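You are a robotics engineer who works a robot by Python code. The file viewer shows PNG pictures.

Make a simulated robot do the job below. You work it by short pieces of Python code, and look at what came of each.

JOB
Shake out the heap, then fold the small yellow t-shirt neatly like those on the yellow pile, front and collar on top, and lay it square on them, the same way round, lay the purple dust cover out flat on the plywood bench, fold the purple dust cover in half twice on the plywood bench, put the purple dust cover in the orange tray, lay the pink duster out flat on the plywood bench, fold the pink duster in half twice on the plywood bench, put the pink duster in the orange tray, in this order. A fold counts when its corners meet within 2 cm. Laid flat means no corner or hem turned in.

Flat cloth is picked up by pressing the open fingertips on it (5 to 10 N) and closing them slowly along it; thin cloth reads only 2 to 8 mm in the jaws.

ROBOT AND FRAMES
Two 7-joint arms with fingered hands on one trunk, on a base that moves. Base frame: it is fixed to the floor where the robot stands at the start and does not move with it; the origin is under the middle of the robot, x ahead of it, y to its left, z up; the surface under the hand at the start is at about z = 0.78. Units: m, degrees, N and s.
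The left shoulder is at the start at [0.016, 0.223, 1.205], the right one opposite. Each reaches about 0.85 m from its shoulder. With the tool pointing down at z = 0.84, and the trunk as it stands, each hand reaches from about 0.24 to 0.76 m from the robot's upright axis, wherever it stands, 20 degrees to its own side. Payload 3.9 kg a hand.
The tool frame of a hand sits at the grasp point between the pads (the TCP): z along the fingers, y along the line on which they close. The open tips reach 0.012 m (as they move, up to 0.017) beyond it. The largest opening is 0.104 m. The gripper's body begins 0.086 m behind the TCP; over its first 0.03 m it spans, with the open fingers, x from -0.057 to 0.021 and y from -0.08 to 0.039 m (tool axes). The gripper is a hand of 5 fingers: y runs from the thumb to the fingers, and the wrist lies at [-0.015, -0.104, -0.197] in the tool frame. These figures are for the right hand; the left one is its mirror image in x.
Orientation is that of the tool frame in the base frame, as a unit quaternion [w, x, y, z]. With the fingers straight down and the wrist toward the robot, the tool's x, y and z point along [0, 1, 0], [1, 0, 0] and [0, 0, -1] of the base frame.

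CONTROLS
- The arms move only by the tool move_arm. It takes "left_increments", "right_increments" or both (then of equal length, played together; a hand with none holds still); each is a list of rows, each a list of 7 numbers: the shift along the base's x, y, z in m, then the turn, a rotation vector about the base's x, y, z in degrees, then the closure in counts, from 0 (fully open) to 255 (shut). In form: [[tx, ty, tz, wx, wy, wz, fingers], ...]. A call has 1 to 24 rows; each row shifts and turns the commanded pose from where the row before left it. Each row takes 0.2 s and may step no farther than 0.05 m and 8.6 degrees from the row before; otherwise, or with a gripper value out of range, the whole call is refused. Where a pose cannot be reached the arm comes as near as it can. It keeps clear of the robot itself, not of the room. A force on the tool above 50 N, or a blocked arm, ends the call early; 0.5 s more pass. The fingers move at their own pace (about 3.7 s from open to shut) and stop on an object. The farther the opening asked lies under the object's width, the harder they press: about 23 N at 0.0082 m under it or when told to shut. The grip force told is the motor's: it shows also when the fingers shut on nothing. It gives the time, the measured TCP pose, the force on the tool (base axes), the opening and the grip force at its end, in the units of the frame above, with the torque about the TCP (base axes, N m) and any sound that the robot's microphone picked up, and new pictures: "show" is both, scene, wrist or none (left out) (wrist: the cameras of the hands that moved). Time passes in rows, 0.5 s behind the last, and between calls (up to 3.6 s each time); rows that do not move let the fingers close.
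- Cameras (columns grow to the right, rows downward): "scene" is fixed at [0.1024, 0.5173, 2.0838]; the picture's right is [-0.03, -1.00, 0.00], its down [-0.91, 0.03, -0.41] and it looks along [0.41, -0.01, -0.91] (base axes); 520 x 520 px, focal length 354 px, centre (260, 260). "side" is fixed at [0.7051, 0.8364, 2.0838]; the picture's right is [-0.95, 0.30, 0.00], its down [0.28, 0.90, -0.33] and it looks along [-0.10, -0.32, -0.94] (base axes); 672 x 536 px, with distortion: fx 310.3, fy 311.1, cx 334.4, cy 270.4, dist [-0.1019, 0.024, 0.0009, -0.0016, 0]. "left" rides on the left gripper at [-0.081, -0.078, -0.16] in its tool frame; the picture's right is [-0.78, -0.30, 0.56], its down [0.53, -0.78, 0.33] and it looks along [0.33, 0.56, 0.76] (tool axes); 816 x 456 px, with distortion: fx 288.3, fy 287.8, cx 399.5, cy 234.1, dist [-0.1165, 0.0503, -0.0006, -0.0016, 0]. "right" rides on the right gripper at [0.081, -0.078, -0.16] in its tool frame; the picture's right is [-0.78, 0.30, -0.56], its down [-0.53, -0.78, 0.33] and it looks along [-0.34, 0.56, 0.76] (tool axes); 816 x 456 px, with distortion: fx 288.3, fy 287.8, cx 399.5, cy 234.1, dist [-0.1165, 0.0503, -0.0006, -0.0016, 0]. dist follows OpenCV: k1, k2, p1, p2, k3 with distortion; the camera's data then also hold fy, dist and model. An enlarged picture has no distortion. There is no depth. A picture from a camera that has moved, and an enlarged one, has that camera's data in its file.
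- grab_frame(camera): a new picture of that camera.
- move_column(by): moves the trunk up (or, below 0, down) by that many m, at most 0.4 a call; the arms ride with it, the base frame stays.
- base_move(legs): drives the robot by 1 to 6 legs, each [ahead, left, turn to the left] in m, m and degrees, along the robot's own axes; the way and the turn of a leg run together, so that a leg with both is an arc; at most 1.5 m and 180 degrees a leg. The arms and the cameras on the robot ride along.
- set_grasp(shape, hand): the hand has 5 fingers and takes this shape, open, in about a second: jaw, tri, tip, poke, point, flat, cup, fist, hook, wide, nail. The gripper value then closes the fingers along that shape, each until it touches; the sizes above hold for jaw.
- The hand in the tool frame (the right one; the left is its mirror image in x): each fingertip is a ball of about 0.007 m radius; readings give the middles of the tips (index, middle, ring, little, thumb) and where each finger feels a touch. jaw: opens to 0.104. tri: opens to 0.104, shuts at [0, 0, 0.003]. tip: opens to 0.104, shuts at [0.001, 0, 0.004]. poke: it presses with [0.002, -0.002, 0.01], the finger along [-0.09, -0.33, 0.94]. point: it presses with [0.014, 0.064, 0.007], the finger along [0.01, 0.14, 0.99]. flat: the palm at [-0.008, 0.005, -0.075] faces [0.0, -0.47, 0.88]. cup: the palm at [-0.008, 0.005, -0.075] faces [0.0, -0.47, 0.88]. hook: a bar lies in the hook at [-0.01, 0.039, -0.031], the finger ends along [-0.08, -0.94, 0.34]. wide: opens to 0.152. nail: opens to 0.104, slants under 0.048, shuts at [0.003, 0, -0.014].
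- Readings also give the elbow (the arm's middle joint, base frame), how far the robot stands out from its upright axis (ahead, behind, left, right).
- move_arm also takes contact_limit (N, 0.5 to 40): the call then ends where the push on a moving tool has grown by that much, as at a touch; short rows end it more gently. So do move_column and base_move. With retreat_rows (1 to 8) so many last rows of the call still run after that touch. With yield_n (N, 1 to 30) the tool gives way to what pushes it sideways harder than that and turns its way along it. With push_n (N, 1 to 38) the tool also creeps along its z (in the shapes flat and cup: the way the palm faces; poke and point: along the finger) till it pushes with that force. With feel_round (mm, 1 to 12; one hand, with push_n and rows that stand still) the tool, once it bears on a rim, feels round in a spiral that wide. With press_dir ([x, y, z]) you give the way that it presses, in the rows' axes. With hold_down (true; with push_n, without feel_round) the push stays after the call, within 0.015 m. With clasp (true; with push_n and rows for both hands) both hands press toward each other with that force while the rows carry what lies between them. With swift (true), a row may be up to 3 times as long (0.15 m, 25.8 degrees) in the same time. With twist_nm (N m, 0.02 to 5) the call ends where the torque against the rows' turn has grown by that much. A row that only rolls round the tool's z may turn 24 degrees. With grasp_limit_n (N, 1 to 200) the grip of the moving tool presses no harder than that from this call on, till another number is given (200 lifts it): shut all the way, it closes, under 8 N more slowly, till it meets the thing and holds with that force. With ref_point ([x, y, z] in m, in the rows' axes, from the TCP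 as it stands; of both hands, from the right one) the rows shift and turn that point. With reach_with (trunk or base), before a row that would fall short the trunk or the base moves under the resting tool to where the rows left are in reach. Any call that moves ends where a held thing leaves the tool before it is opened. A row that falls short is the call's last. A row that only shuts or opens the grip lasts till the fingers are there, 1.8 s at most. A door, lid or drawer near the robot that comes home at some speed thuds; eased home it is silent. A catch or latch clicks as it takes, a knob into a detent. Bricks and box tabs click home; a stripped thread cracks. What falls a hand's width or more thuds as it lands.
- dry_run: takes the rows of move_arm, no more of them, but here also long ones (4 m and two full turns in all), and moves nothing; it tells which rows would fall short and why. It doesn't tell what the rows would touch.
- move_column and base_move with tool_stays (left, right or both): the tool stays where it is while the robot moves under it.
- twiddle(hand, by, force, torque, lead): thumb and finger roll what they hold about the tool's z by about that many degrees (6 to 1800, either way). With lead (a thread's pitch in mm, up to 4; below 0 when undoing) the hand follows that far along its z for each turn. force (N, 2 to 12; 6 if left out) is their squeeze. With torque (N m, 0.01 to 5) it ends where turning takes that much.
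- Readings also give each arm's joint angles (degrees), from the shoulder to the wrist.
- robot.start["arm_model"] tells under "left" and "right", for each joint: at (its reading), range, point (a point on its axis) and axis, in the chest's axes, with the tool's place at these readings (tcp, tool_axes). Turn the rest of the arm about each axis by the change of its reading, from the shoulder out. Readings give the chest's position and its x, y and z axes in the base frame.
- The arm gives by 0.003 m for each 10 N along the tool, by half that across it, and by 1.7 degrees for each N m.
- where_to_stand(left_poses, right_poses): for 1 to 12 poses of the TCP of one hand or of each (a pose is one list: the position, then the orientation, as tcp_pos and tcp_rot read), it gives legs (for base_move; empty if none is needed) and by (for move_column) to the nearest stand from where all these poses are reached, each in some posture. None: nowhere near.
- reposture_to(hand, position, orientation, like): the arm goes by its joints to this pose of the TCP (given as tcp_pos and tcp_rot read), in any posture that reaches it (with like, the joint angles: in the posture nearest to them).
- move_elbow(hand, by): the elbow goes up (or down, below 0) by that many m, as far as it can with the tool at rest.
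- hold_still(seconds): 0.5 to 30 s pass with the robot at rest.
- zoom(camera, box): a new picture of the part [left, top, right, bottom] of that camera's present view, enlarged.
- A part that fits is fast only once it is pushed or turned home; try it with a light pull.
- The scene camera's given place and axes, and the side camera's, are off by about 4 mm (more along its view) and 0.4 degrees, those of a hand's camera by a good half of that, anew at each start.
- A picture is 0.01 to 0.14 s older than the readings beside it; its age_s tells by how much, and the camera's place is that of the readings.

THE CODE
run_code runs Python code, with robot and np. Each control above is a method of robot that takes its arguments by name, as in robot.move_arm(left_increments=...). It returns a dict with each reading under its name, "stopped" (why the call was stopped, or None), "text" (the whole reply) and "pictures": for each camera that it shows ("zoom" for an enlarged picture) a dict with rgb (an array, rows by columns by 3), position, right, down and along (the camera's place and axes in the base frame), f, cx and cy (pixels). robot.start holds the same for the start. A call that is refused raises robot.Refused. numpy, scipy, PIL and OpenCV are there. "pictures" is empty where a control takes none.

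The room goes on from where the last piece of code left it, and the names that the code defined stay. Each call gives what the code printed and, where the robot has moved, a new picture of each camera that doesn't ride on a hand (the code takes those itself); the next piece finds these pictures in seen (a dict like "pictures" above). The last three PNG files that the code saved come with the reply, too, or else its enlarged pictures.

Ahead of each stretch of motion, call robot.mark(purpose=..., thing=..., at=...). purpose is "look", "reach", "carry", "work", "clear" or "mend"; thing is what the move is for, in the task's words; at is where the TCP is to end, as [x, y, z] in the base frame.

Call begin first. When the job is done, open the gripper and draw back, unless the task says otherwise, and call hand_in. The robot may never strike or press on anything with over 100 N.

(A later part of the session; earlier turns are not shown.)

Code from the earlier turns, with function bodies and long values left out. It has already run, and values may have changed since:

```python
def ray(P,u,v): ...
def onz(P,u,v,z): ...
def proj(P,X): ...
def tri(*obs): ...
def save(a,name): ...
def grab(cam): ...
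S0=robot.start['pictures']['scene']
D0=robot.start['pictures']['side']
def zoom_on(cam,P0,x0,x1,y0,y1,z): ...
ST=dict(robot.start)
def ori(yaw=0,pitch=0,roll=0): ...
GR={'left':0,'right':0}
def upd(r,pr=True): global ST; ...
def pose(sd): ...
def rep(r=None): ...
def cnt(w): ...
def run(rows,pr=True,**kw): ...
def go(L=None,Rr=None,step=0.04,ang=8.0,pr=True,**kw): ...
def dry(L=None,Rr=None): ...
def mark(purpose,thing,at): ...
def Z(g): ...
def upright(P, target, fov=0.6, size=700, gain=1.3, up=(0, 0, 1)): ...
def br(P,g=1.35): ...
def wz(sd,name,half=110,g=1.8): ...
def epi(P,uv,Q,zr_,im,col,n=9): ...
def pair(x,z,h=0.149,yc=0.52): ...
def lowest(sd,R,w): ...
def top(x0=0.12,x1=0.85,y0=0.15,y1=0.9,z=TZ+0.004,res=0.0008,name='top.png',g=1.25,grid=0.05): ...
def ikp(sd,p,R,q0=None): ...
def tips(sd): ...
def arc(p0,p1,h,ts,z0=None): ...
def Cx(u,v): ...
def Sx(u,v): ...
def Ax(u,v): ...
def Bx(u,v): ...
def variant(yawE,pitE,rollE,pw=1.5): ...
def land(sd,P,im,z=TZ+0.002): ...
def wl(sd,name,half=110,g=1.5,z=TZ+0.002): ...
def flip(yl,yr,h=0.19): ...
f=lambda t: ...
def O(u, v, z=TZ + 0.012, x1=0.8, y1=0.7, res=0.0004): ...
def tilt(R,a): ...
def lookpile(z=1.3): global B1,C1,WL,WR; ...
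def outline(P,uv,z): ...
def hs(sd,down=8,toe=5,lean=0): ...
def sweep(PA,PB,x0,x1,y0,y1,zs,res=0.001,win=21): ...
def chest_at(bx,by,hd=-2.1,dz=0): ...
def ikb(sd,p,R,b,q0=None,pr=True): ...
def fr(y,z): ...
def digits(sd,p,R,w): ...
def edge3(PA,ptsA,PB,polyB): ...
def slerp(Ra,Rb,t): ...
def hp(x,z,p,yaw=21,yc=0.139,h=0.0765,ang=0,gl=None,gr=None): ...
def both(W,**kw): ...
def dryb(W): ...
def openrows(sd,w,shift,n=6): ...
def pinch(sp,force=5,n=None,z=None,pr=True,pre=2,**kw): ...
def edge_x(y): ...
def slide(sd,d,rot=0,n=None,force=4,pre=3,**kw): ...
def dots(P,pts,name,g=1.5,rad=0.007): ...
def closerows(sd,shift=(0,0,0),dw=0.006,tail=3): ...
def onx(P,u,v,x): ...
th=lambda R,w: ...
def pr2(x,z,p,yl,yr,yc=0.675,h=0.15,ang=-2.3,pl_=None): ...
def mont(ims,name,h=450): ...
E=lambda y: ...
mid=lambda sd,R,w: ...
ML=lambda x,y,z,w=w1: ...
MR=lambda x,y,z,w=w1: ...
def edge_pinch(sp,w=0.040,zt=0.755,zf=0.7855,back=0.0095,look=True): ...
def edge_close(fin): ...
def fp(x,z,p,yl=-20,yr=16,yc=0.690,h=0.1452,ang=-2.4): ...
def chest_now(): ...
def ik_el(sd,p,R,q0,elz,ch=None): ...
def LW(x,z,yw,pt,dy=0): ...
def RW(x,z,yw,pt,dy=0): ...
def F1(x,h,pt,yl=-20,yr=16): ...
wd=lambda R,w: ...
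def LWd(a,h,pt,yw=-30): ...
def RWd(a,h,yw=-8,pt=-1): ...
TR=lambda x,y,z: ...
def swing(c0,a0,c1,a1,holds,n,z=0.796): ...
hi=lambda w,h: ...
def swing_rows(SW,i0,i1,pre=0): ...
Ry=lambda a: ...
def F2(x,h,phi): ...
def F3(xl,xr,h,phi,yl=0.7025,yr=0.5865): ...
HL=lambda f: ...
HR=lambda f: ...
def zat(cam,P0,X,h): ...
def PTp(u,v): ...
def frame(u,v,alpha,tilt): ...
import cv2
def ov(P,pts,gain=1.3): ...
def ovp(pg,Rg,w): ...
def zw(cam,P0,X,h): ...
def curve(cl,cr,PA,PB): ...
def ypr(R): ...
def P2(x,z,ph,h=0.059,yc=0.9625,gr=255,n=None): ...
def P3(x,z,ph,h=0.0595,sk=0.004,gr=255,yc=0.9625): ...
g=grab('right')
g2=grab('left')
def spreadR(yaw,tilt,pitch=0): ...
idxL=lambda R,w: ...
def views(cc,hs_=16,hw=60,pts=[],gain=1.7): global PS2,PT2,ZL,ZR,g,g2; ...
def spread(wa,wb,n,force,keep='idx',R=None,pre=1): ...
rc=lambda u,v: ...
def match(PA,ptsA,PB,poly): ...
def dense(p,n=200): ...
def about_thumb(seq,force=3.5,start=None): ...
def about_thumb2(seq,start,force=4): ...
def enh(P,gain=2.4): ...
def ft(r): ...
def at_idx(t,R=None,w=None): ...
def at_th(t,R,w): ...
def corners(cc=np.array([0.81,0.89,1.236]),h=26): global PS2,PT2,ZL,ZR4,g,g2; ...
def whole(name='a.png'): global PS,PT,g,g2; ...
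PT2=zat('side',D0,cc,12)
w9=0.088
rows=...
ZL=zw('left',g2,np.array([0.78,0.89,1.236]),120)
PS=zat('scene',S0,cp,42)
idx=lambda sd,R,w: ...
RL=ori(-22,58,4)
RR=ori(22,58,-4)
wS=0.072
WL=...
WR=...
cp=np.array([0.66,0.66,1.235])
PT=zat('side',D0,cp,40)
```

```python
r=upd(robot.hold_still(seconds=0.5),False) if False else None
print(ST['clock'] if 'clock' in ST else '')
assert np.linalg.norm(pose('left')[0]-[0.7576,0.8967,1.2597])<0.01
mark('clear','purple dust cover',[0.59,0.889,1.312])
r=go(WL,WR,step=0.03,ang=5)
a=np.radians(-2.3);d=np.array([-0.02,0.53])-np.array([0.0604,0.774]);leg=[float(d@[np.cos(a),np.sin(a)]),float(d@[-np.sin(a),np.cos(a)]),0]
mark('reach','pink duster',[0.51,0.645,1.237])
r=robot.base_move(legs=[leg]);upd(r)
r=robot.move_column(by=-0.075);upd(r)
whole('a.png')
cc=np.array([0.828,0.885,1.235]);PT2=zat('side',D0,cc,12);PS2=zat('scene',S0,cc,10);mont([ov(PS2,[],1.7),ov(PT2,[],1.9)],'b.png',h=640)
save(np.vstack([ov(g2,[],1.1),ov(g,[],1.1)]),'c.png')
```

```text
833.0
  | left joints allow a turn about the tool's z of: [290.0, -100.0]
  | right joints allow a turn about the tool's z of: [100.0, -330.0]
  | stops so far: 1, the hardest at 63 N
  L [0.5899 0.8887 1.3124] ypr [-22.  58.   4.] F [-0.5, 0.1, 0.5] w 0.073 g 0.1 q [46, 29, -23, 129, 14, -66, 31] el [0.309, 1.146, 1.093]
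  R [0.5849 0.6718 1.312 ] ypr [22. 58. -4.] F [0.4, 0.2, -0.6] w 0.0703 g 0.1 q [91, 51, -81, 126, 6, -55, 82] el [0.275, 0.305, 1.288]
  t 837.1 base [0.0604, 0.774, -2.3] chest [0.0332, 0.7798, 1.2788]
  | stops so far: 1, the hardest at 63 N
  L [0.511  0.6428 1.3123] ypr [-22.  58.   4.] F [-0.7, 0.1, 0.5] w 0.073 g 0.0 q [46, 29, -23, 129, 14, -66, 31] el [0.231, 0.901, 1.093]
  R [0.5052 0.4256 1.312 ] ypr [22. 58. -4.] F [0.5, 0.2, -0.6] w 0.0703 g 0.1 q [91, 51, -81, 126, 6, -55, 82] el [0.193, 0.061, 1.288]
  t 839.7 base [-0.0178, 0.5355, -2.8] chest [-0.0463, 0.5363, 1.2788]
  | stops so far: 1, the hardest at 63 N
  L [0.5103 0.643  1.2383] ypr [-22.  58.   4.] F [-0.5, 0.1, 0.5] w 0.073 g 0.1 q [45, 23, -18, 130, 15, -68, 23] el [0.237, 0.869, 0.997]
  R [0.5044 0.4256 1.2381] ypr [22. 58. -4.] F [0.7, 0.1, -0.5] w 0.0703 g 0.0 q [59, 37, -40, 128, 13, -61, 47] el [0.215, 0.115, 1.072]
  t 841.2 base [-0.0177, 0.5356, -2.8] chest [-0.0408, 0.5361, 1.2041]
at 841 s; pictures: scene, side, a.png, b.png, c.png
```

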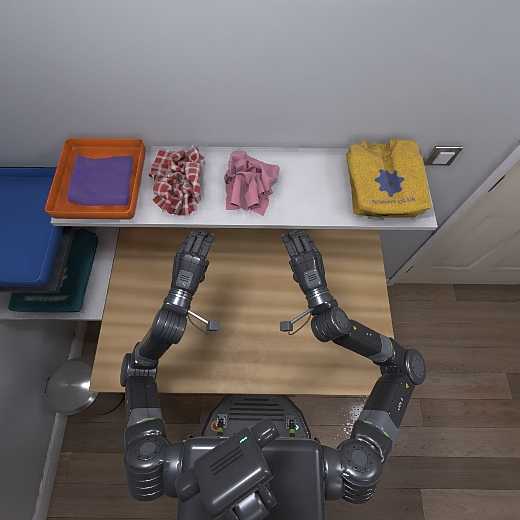

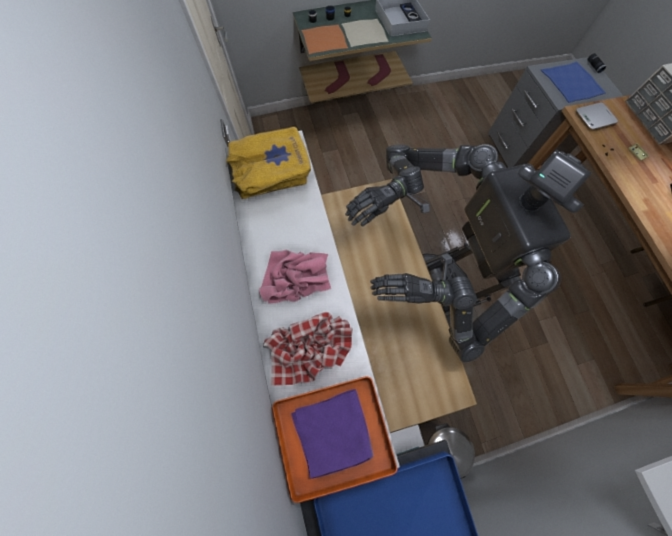

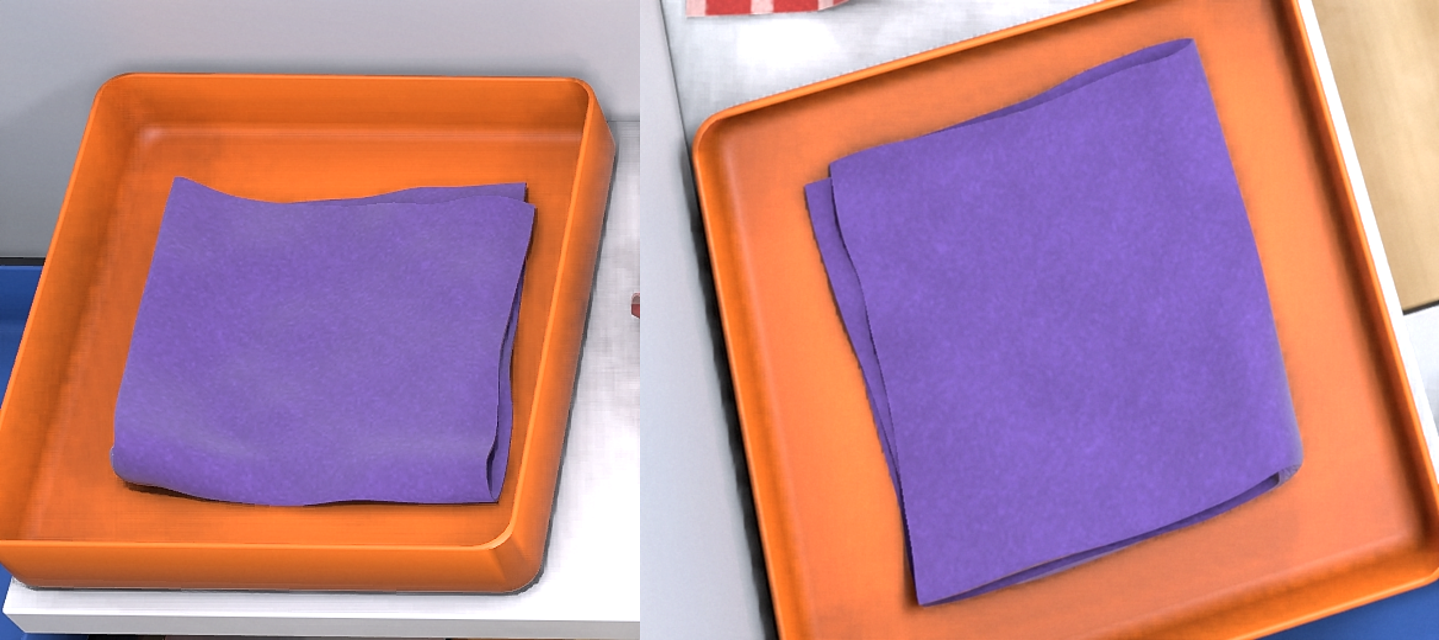

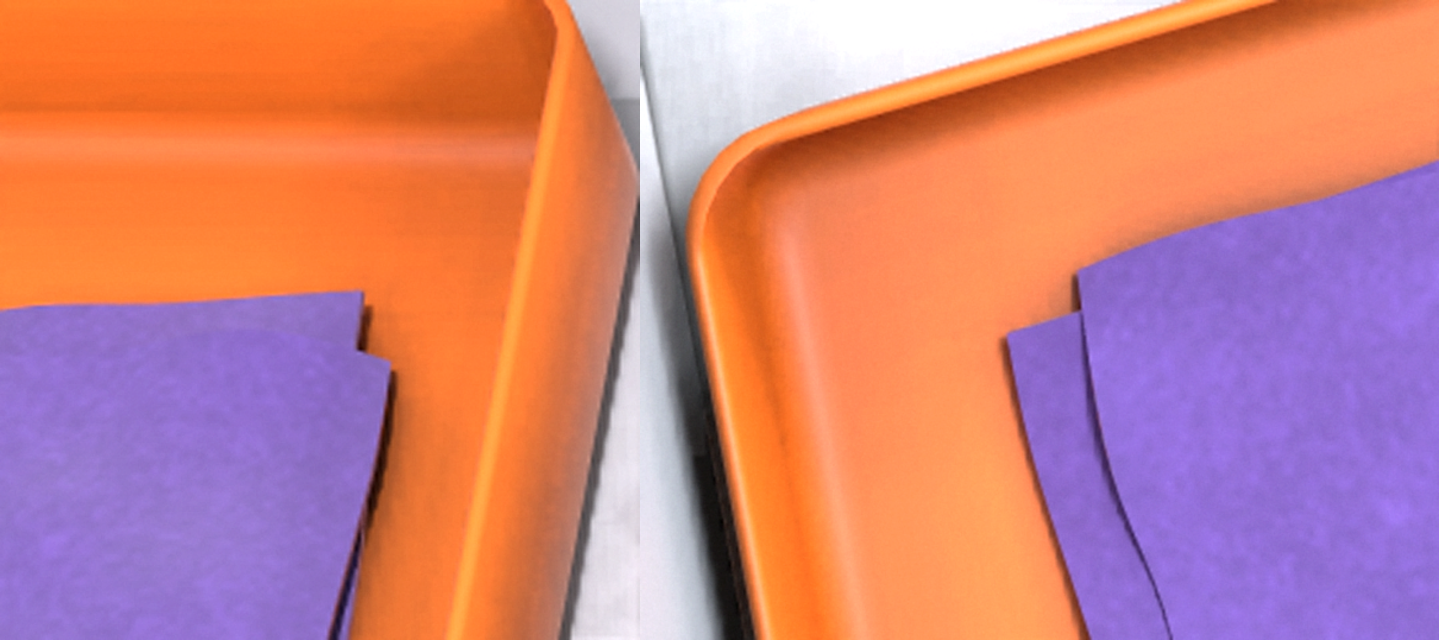

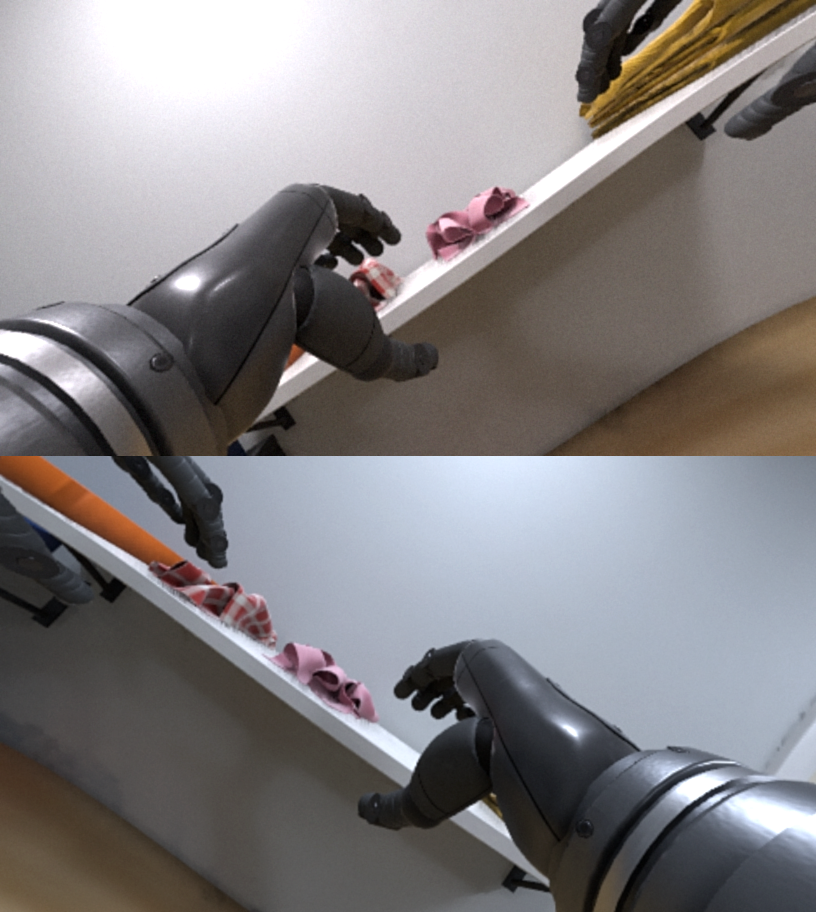

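```python
import inspect
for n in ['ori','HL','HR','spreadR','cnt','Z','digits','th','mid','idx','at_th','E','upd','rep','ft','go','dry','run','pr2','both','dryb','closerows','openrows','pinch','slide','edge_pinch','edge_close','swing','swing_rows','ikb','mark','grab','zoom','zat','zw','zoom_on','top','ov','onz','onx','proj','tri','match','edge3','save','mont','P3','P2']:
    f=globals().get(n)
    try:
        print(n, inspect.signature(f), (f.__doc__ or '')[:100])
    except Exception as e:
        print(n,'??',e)
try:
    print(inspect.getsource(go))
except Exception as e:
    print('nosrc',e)
rep()
```

```text
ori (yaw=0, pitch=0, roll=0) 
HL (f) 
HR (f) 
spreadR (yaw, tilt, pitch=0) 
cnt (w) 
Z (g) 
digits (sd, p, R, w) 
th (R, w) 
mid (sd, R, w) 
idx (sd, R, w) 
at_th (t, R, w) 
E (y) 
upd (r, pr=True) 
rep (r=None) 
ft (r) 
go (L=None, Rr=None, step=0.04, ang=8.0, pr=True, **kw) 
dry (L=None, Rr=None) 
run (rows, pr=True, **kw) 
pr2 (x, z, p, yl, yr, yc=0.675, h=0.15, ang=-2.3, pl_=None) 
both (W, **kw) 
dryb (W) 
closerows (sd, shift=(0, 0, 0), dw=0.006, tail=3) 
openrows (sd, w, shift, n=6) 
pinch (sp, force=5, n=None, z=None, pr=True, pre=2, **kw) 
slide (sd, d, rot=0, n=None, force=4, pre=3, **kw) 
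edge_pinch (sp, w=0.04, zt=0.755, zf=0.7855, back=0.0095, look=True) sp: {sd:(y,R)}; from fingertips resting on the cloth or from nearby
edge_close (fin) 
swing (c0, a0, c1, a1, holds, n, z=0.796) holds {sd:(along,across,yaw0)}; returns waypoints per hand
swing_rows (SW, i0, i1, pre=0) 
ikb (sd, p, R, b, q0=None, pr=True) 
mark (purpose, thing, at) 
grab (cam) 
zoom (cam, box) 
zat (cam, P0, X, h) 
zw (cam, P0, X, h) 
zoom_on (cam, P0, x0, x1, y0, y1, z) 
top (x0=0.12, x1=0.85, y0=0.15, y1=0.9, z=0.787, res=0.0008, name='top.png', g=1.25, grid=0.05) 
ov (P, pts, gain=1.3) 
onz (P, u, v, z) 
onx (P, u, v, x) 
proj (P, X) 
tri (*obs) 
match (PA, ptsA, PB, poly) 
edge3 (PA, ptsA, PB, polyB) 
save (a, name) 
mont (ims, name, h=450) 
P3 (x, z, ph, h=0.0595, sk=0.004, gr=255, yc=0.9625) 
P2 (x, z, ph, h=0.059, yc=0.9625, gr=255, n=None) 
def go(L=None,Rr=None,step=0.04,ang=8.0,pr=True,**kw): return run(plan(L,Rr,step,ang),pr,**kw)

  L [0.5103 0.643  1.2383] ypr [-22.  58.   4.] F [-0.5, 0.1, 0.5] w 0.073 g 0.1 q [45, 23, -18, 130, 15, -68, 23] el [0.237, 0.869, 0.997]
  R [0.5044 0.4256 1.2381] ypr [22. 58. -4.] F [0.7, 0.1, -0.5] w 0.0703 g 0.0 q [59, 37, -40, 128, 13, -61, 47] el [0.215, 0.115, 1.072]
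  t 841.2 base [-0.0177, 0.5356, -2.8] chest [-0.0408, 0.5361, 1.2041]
at 841 s; pictures: none, as the robot has not moved
```

```python
SZ=1.228
Ps=top(0.50,0.90,0.30,0.75,z=SZ+0.002,res=0.0005,name='a.png',g=1.1)
Pd=zoom_on('side',D0,0.52,0.88,0.33,0.72,SZ)
save(Pd['rgb'],'b.png')
gl=grab('left');gr_=grab('right')
mont([gl['rgb'],gr_['rgb']],'c.png',h=456)
```

```text
at 841 s; pictures: a.png, b.png, c.png
```

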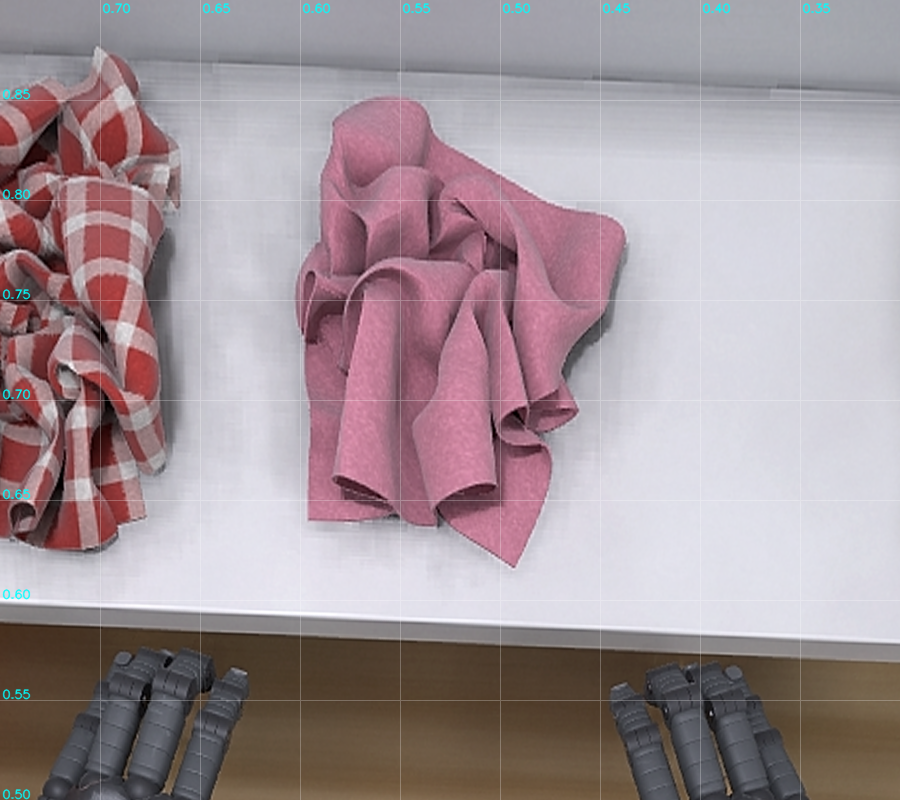

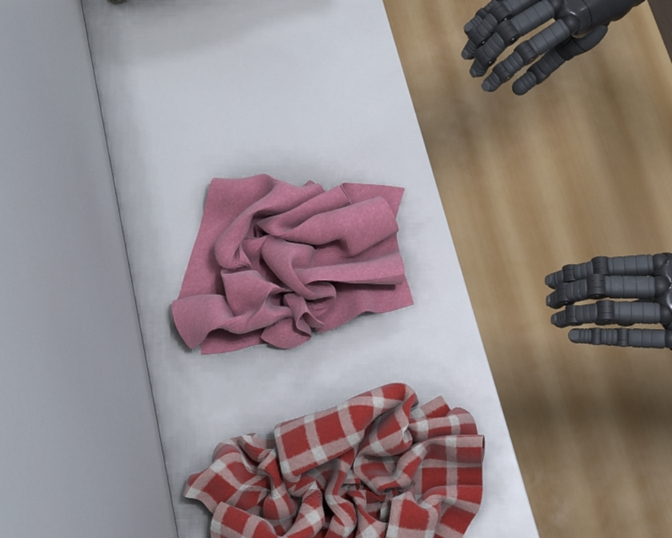

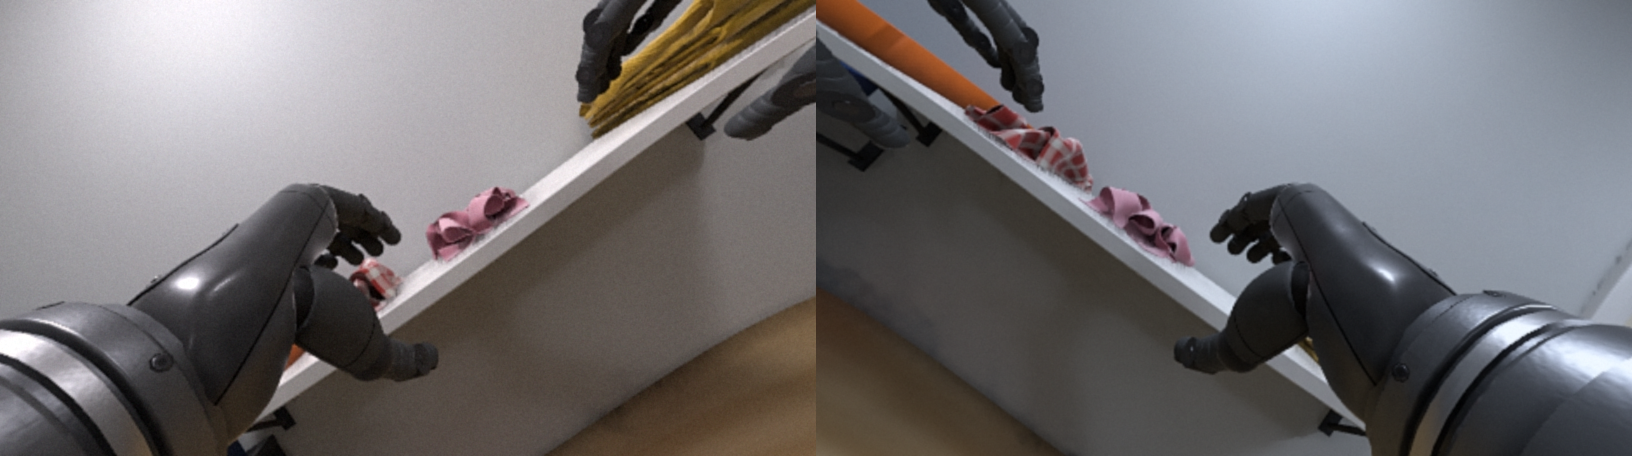

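```python
print({k:v for k,v in ST.items() if 'tip' in k.lower()})
Pa=zoom_on('scene',S0,0.52,0.72,0.38,0.72,SZ+0.01)
Pb=zoom_on('side',D0,0.50,0.72,0.38,0.72,SZ+0.01)
pts=[]
for sd in('left','right'):
    for t in tips(sd): pts.append((np.array(t),(0,255,0)))
def ov2(P,pts,s=2,gain=1.2):
    im=cv2.resize(np.clip(P['rgb']*gain,0,255).astype(np.uint8),None,fx=s,fy=s,interpolation=cv2.INTER_CUBIC)
    for X,c in pts:
        u_,v_=proj(P,X);d=np.linalg.norm(np.array(X)-P['position'])
        cv2.circle(im,(int(round((u_+.5)*s-.5)),int(round((v_+.5)*s-.5))),int(round(0.007/d*P['f']*s)),c,1)
    return im
save(ov2(Pa,pts),'a.png');save(ov2(Pb,pts),'b.png');print(Pa['rgb'].shape,Pb['rgb'].shape)
```

```text
{'left_fingertips': [[-0.0061, 0.044, 0.004], [0.0113, 0.0429, 0.0041], [0.0267, 0.0444, 0.0008], [0.044, 0.0432, -0.0132], [0.0006, -0.0452, 0.0028]], 'right_fingertips': [[0.0061, 0.043, 0.0042], [-0.0109, 0.0431, 0.0046], [-0.0286, 0.0439, 0.0], [-0.0424, 0.0448, -0.0127], [-0.0013, -0.0444, 0.0027]]}
(520, 520, 3) (538, 672, 3)
at 841 s; pictures: a.png, b.png
```

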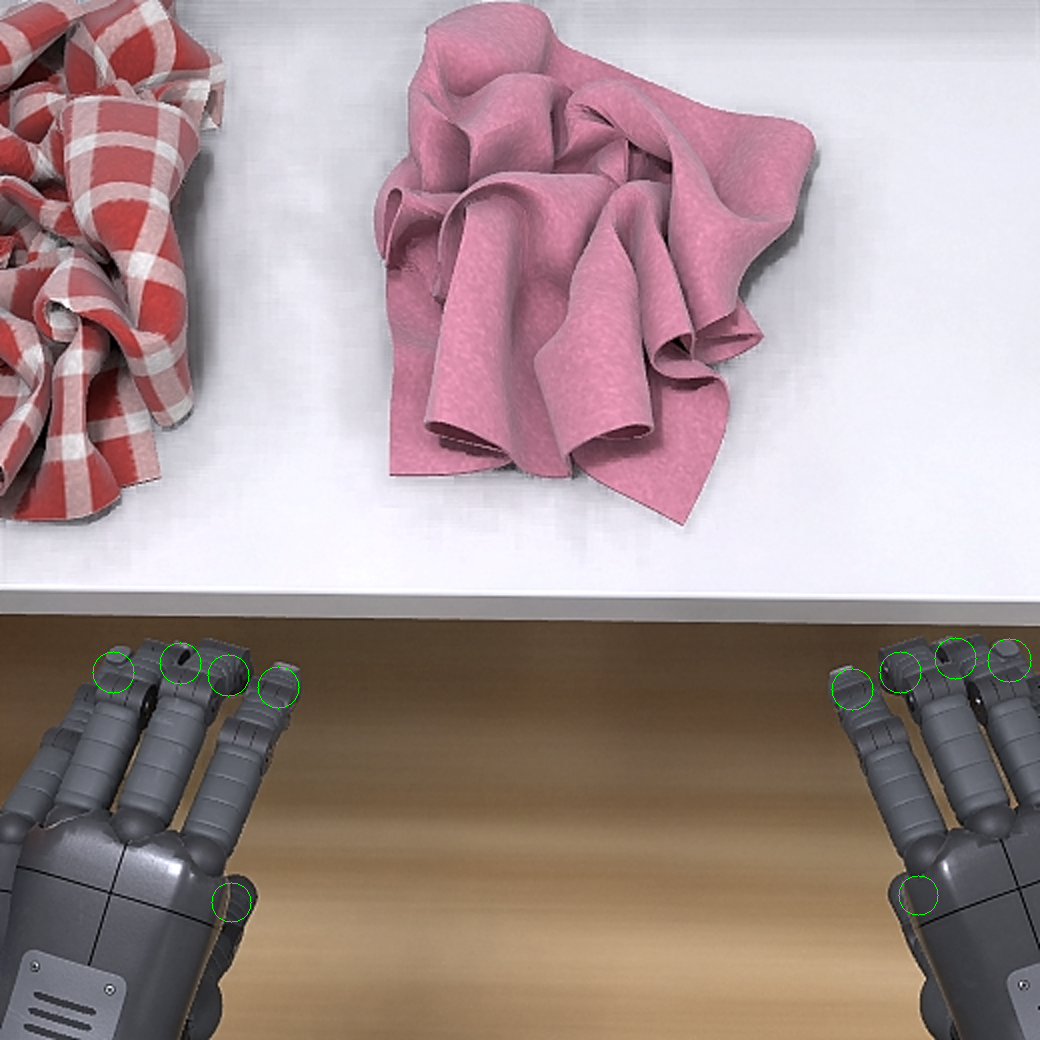

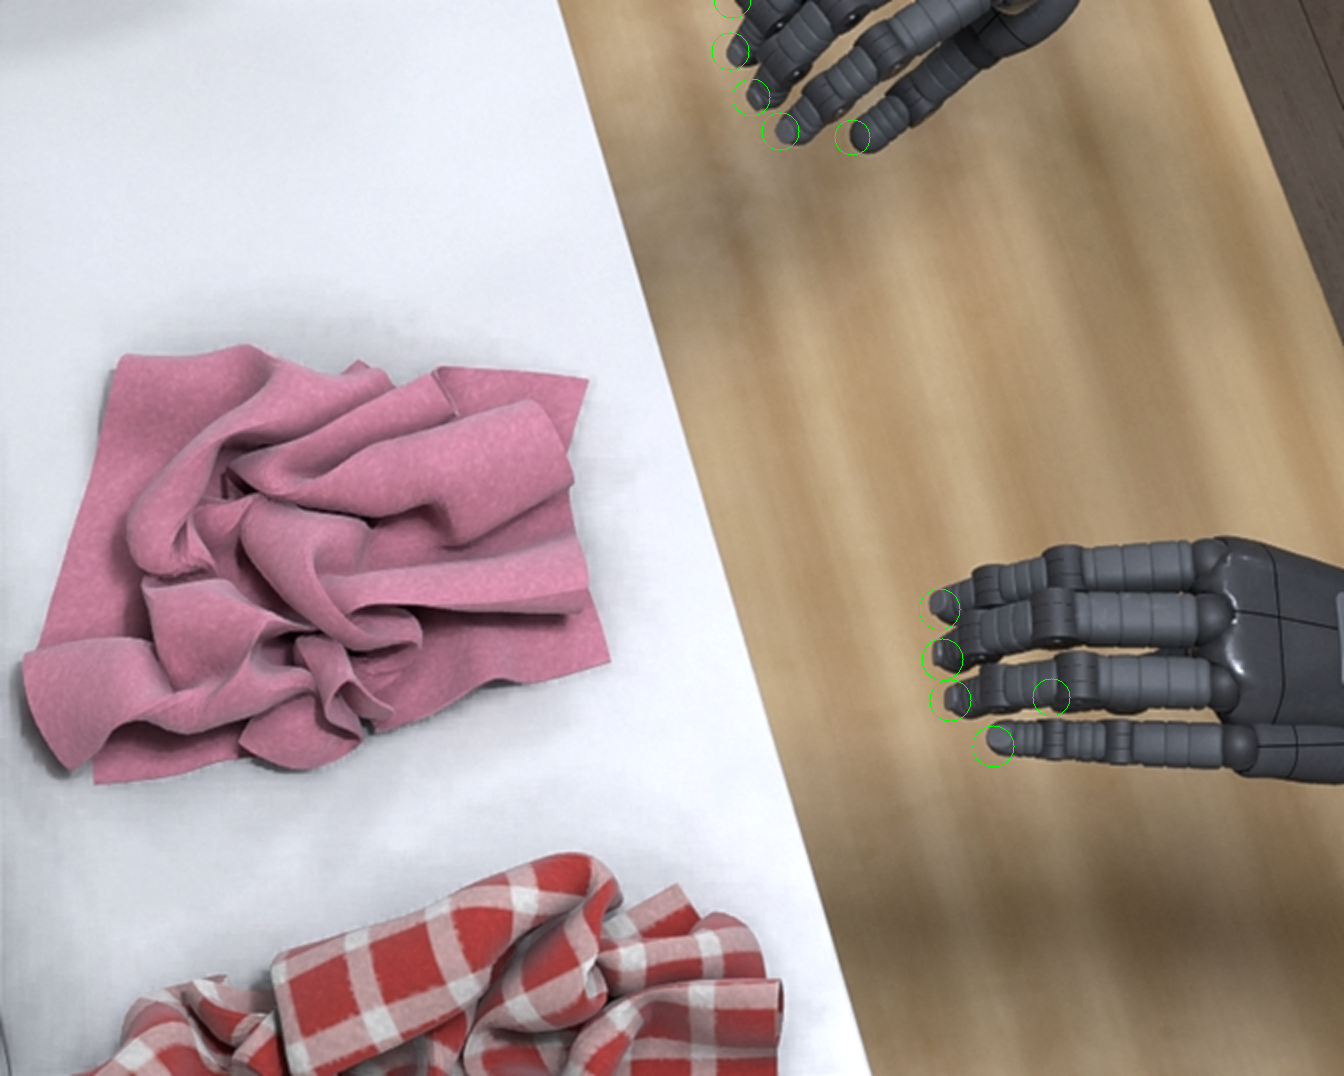

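```python
def pa(u,v,z=SZ): return onz(Pa,(u+.5)/2-.5,(v+.5)/2-.5,z)
def pb(u,v,z=SZ): return onz(Pb,(u+.5)/2-.5,(v+.5)/2-.5,z)
print('scene edge',[pa(*p).round(4) for p in [(0,591),(520,594),(1039,598)]])
print('side edge',[pb(*p).round(4) for p in [(558,0),(700,490),(871,1075)]])
print('cornersS',pa(390,475,SZ+.002).round(4),pa(683,525,SZ+.002).round(4),pa(728,395,SZ+.002).round(4),pa(585,462,SZ+.002).round(4),pa(500,465,SZ+.002).round(4),pa(392,345,SZ+.002).round(4))
print('cornersD',pb(610,660,SZ+.002).round(4),pb(589,379,SZ+.002).round(4),pb(440,367,SZ+.002).round(4),pb(95,783,SZ+.002).round(4),pb(122,355,SZ+.01).round(4))
RL=ori(-22,58,4);RR=ori(22,58,-4)
for sd,R,t in(('left',RL,[0.660,0.586,1.236]),('right',RR,[0.646,0.488,1.236])):
    p=np.array(t)-idx(sd,R,0.072);print(sd,p.round(3));digits(sd,p,R,0.072)
```

```text
scene edge [array([0.5982, 0.7314, 1.228 ]), array([0.5912, 0.5503, 1.228 ]), array([0.5838, 0.3698, 1.228 ])]
side edge [array([0.5813, 0.3402, 1.228 ]), array([0.5909, 0.5479, 1.228 ]), array([0.6003, 0.7618, 1.228 ])]
cornersS [0.6398 0.5957 1.23  ] [0.616  0.4926 1.23  ] [0.6696 0.4745 1.23  ] [0.643  0.5265 1.23  ] [0.6427 0.5567 1.23  ] [0.6949 0.5953 1.23  ]
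cornersD [0.6407 0.5994 1.23  ] [0.6165 0.4956 1.23  ] [0.667  0.4747 1.23  ] [0.8231 0.5882 1.23  ] [0.7759 0.439  1.238 ]
left [0.638 0.601 1.202]
   idx [0.66  0.586 1.236]   mid [0.665 0.602 1.237]   ring [0.668 0.619 1.239]   lit [0.661 0.637 1.247]   th [0.619 0.609 1.164]   ringPIP [0.641 0.63  1.27 ]   litPIP [0.637 0.647 1.273]   thIP [0.592 0.618 1.166]   thB [0.567 0.626 1.177]   wrist [0.432 0.686 1.218]   cam [0.444 0.58  1.217]
right [0.624 0.473 1.202]
   idx [0.646 0.488 1.236]   mid [0.651 0.472 1.237]   ring [0.654 0.455 1.239]   lit [0.647 0.437 1.247]   th [0.605 0.465 1.164]   ringPIP [0.627 0.444 1.27 ]   litPIP [0.623 0.427 1.273]   thIP [0.578 0.456 1.166]   thB [0.553 0.448 1.177]   wrist [0.418 0.388 1.218]   cam [0.43  0.494 1.217]
at 841 s; pictures: none, as the robot has not moved
```

```python
SE=lambda y: 0.592+0.041*(y-0.55)
Zl=zw('left',gl,[0.60,0.54,1.225],70);Zr=zw('right',gr_,[0.60,0.54,1.225],70)
def lines(P):
    im=np.clip(P['rgb']*1.3,0,255).astype(np.uint8).copy()
    for z,c in((1.228,(0,255,0)),(1.21,(0,255,255))):
        for y in np.arange(0.40,0.70,0.02):
            u,v=proj(P,[SE(y),y,z]);cv2.circle(im,(int(round(u)),int(round(v))),2,c,-1)
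    return im
save(np.vstack([lines(Zl),lines(Zr)]),'a.png')
```

```text
at 841 s; pictures: a.png
```

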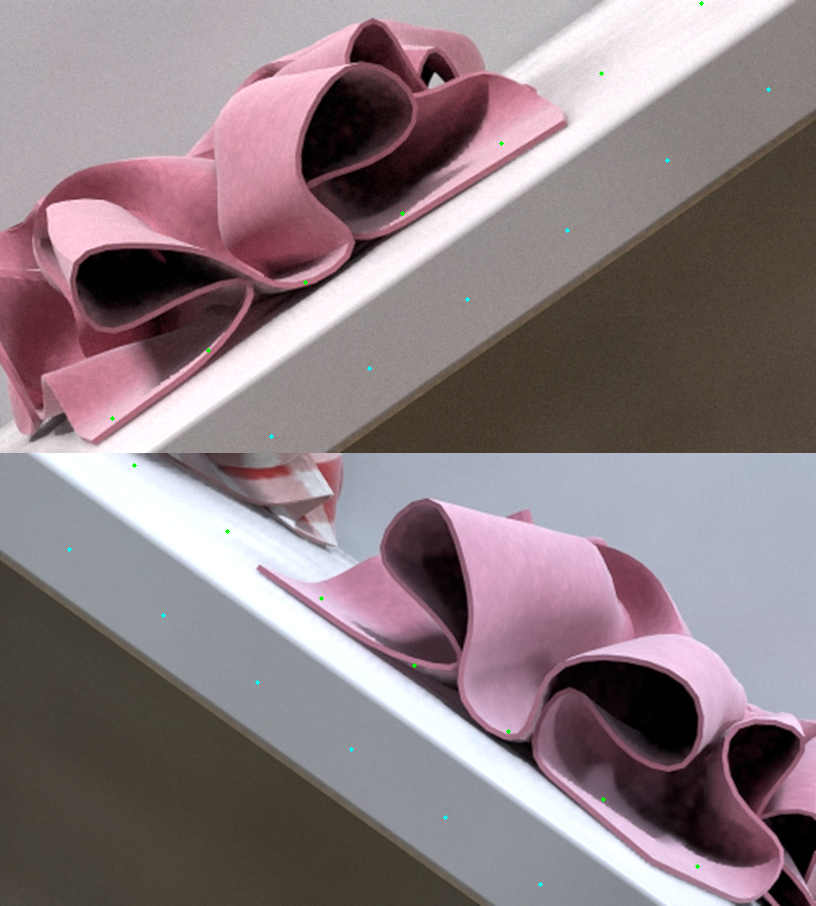

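```python
h0=Zl['rgb'].shape[0];print(h0)
def A2(u,v): return (Pa,(u+.5)/2-.5,(v+.5)/2-.5)
def B2(u,v): return (Pb,(u+.5)/2-.5,(v+.5)/2-.5)
print('cL',tri((Zl,93,438),(Zr,260,567-h0)),tri((Zl,93,438),(Zr,260,567-h0),A2(390,475),B2(610,660)))
print('cR',tri((Zl,564,121),A2(683,525),B2(589,379)))
print('loopL tip',tri((Zl,76,290),(Zr,382,548-h0)),tri((Zl,76,290),(Zr,382,548-h0),A2(426,427)))
print('loopR tip',tri((Zl,416,105),(Zr,701,735-h0)),tri((Zl,416,105),(Zr,701,735-h0),A2(653,430)))
for P,l in((Zl,[(150,453),(500,205),(800,0),(340,453),(815,122)]),(Zr,[(30,0),(400,262),(670,450),(0,105),(480,450)])):
    for u,v in l:
        o,d=ray(P,u,v);t=(0.5932+0.041*(o[1]-0.55)-o[0])/(d[0]-0.041*d[1]);print((o+d*t).round(4))
```

```text
453
cL (array([0.6583, 0.6006, 1.2203]), [0.0004, 0.0004]) (array([0.643 , 0.5974, 1.2222]), [0.0042, 0.0034, 0.0019, 0.0028])
cR (array([0.6182, 0.4944, 1.2234]), [0.0037, 0.0025, 0.0027])
loopL tip (array([0.6626, 0.5844, 1.243 ]), [0.0051, 0.0051]) (array([0.6527, 0.5827, 1.2429]), [0.0061, 0.0052, 0.0015])
loopR tip (array([0.6582, 0.5041, 1.2416]), [0.0032, 0.0032]) (array([0.6498, 0.5038, 1.2415]), [0.0042, 0.0037, 0.0022])
[0.5952 0.5981 1.2192]
[0.5922 0.5259 1.2195]
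[0.5898 0.4664 1.2188]
[0.5941 0.5721 1.2009]
[0.5902 0.4766 1.2009]
[0.5959 0.6165 1.2191]
[0.5927 0.5371 1.2194]
[0.5903 0.4802 1.22  ]
[0.5956 0.6092 1.2016]
[0.5914 0.5066 1.2014]
at 841 s; pictures: none, as the robot has not moved
```

```python
SZ=1.221
SE=lambda y: 0.5932+0.041*(y-0.55)
w_=0.072
tL=np.array([0.664,0.594,1.240]);tR=np.array([0.642,0.486,1.240])
pL=tL-idx('left',RL,w_);pR=tR-idx('right',RR,w_)
dry([(pL,RL,None)],[(pR,RR,None)])
mark('reach','pink duster',pL)
r=go([(pL+[-0.05,0.006,0.006],RL,None),(pL,RL,None,3)],[(pR+[-0.05,-0.012,0.006],RR,None),(pR,RR,None,3)],step=0.03)
for sd in('left','right'): print(np.round(tips(sd),3).tolist())
Pa=zoom_on('scene',S0,0.56,0.74,0.42,0.68,SZ+0.01)
gl=grab('left');gr_=grab('right')
save(Pa['rgb'],'a.png')
save(np.vstack([br(zw('left',gl,[0.65,0.56,1.23],110),1.3),br(zw('right',gr_,[0.64,0.52,1.23],110),1.3)]),'b.png')
```

```text
every row is in reach
  | left joints allow a turn about the tool's z of: [220.0, -50.0]
  | right joints allow a turn about the tool's z of: [90.0, -40.0]
  | stops so far: 1, the hardest at 63 N
  L [0.6424 0.6083 1.2061] ypr [-22.  58.   4.] F [-0.6, 0.2, 0.4] w 0.073 g 0.0 q [50, 15, -23, 101, 11, -47, 19] el [0.264, 0.825, 1.01]
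  R [0.621  0.4708 1.2061] ypr [22. 58. -4.] F [0.6, 0.5, -0.6] w 0.0703 g 0.0 q [61, 23, -45, 101, 5, -46, 43] el [0.255, 0.184, 1.063]
  t 843.6 base [-0.0177, 0.5356, -2.8] chest [-0.0398, 0.5362, 1.2041]
[[0.665, 0.593, 1.241], [0.67, 0.61, 1.241], [0.673, 0.625, 1.244], [0.667, 0.645, 1.251], [0.623, 0.617, 1.166]]
[[0.644, 0.486, 1.24], [0.649, 0.47, 1.241], [0.652, 0.452, 1.244], [0.646, 0.436, 1.252], [0.602, 0.461, 1.167]]
at 844 s; pictures: scene, side, a.png, b.png
```

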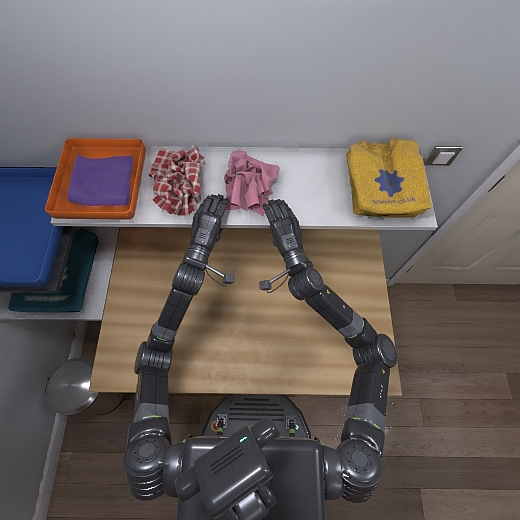

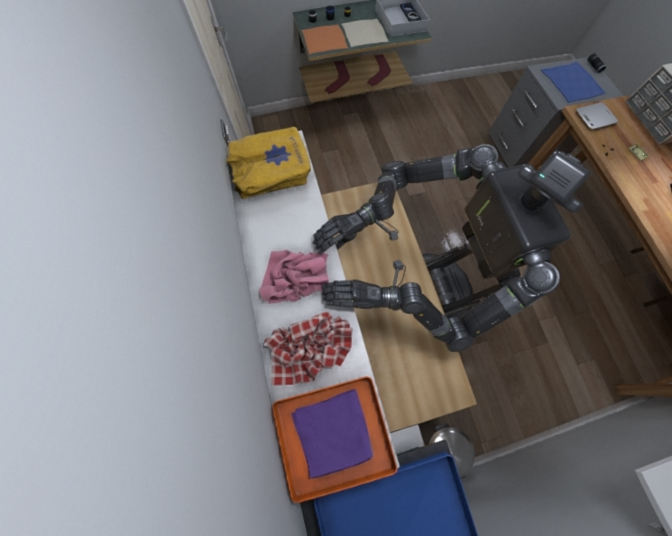

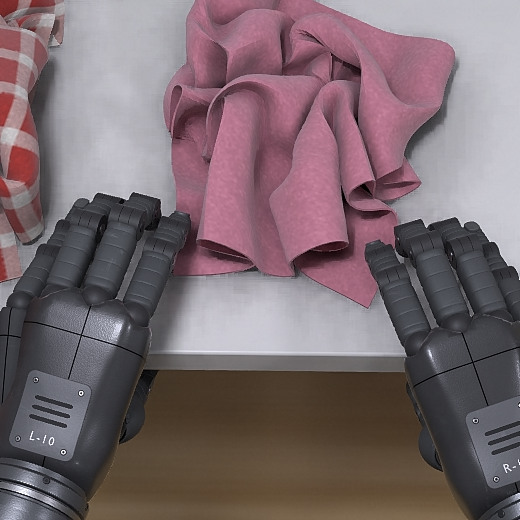

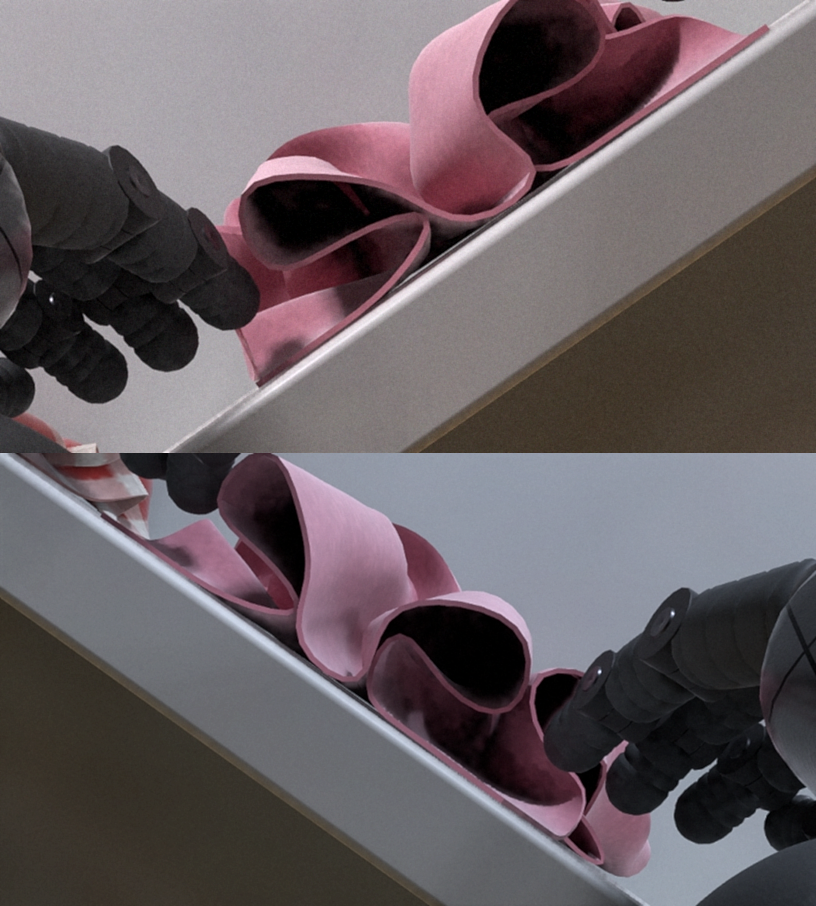

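```python
RL=ori(-22,58,8);RR=ori(22,58,-8)
def tipc(sd,R,i=0): return R@np.array(ST[sd+'_fingertips'][i])
print([(tipc('left',RL,i)-tipc('left',RL,0)).round(4) for i in range(4)])
tL=np.array([0.672,0.586,1.2285]);tR=np.array([0.651,0.495,1.2285])
pL=tL-tipc('left',RL);pR=tR-tipc('right',RR)
mark('reach','pink duster',pL)
r=go([(pL+[-0.001,0.002,0.004],RL,None,2),(pL,RL,None,1)],[(pR+[-0.001,-0.002,0.004],RR,None,2),(pR,RR,None,1)])
ft(r)
eL=np.array([SE(0.603)+0.009,0.603]);eR=np.array([SE(0.40)+0.009,0.40])
n=8
dL=(eL-tL[:2])/n;dR=(eR-tR[:2])/n
mark('work','pink duster',pL+np.r_[dL*n,0])
rows={'left_increments':[Z(GR['left'])]*3+[[float(dL[0]),float(dL[1]),0,0,0,0,GR['left']]]*n,'right_increments':[Z(GR['right'])]*3+[[float(dR[0]),float(dR[1]),0,0,0,0,GR['right']]]*n}
r=run(rows,push_n=3,press_dir=[0,0,-1]);ft(r)
for sd in('left','right'): print(np.round(tips(sd),3).tolist())
Pa=zoom_on('scene',S0,0.54,0.80,0.34,0.68,SZ+0.01)
gl=grab('left');gr_=grab('right')
save(Pa['rgb'],'a.png')
save(np.vstack([br(zw('left',gl,[0.60,0.56,1.22],150),1.3),br(zw('right',gr_,[0.59,0.44,1.22],150),1.3)]),'b.png')
save(zoom_on('side',D0,0.54,0.80,0.34,0.68,SZ)['rgb'],'c.png')
```

```text
[array([0., 0., 0.]), array([0.0041, 0.0169, 0.0003]), array([0.0061, 0.0321, 0.0044]), array([-0.0016,  0.0516,  0.012 ])]
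  | left joints allow a turn about the tool's z of: [230.0, -40.0]
  | right joints allow a turn about the tool's z of: [80.0, -50.0]
  | stops so far: 1, the hardest at 63 N
  L [0.649  0.6012 1.1943] ypr [-23.  58.   8.] F [-0.4, 0.3, 1.2] w 0.0727 g 0.0 q [50, 13, -24, 100, 4, -46, 20] el [0.263, 0.809, 1.003]
  R [0.6276 0.48   1.1944] ypr [22. 58. -7.] F [0.5, 0.3, -0.5] w 0.0703 g 0.1 q [60, 20, -46, 100, -1, -47, 45] el [0.258, 0.199, 1.055]
  t 845.1 base [-0.0177, 0.5356, -2.8] chest [-0.0398, 0.5363, 1.2035]
  | left joints allow a turn about the tool's z of: [280.0, -40.0]
  | right joints allow a turn about the tool's z of: [120.0, -40.0]
  | stops so far: 1, the hardest at 63 N
  L [0.5807 0.6179 1.1935] ypr [-23.  58.   8.] F [0.4, -0.4, 4.4] w 0.0713 g 0.0 q [42, 16, -22, 116, 4, -55, 20] el [0.234, 0.831, 0.977]
  R [0.5714 0.3846 1.1925] ypr [22. 59. -7.] F [1.2, 1.0, 4.9] w 0.0713 g 0.1 q [53, 38, -39, 115, 8, -45, 45] el [0.197, 0.11, 1.05]
  t 847.9 base [-0.0177, 0.5356, -2.8] chest [-0.0413, 0.5359, 1.2035]
[[0.603, 0.603, 1.228], [0.608, 0.619, 1.229], [0.61, 0.634, 1.233], [0.602, 0.654, 1.24], [0.561, 0.627, 1.154]]
[[0.595, 0.4, 1.228], [0.599, 0.383, 1.228], [0.6, 0.366, 1.232], [0.594, 0.35, 1.24], [0.553, 0.375, 1.153]]
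at 848 s; pictures: scene, side, a.png, b.png, c.png
```

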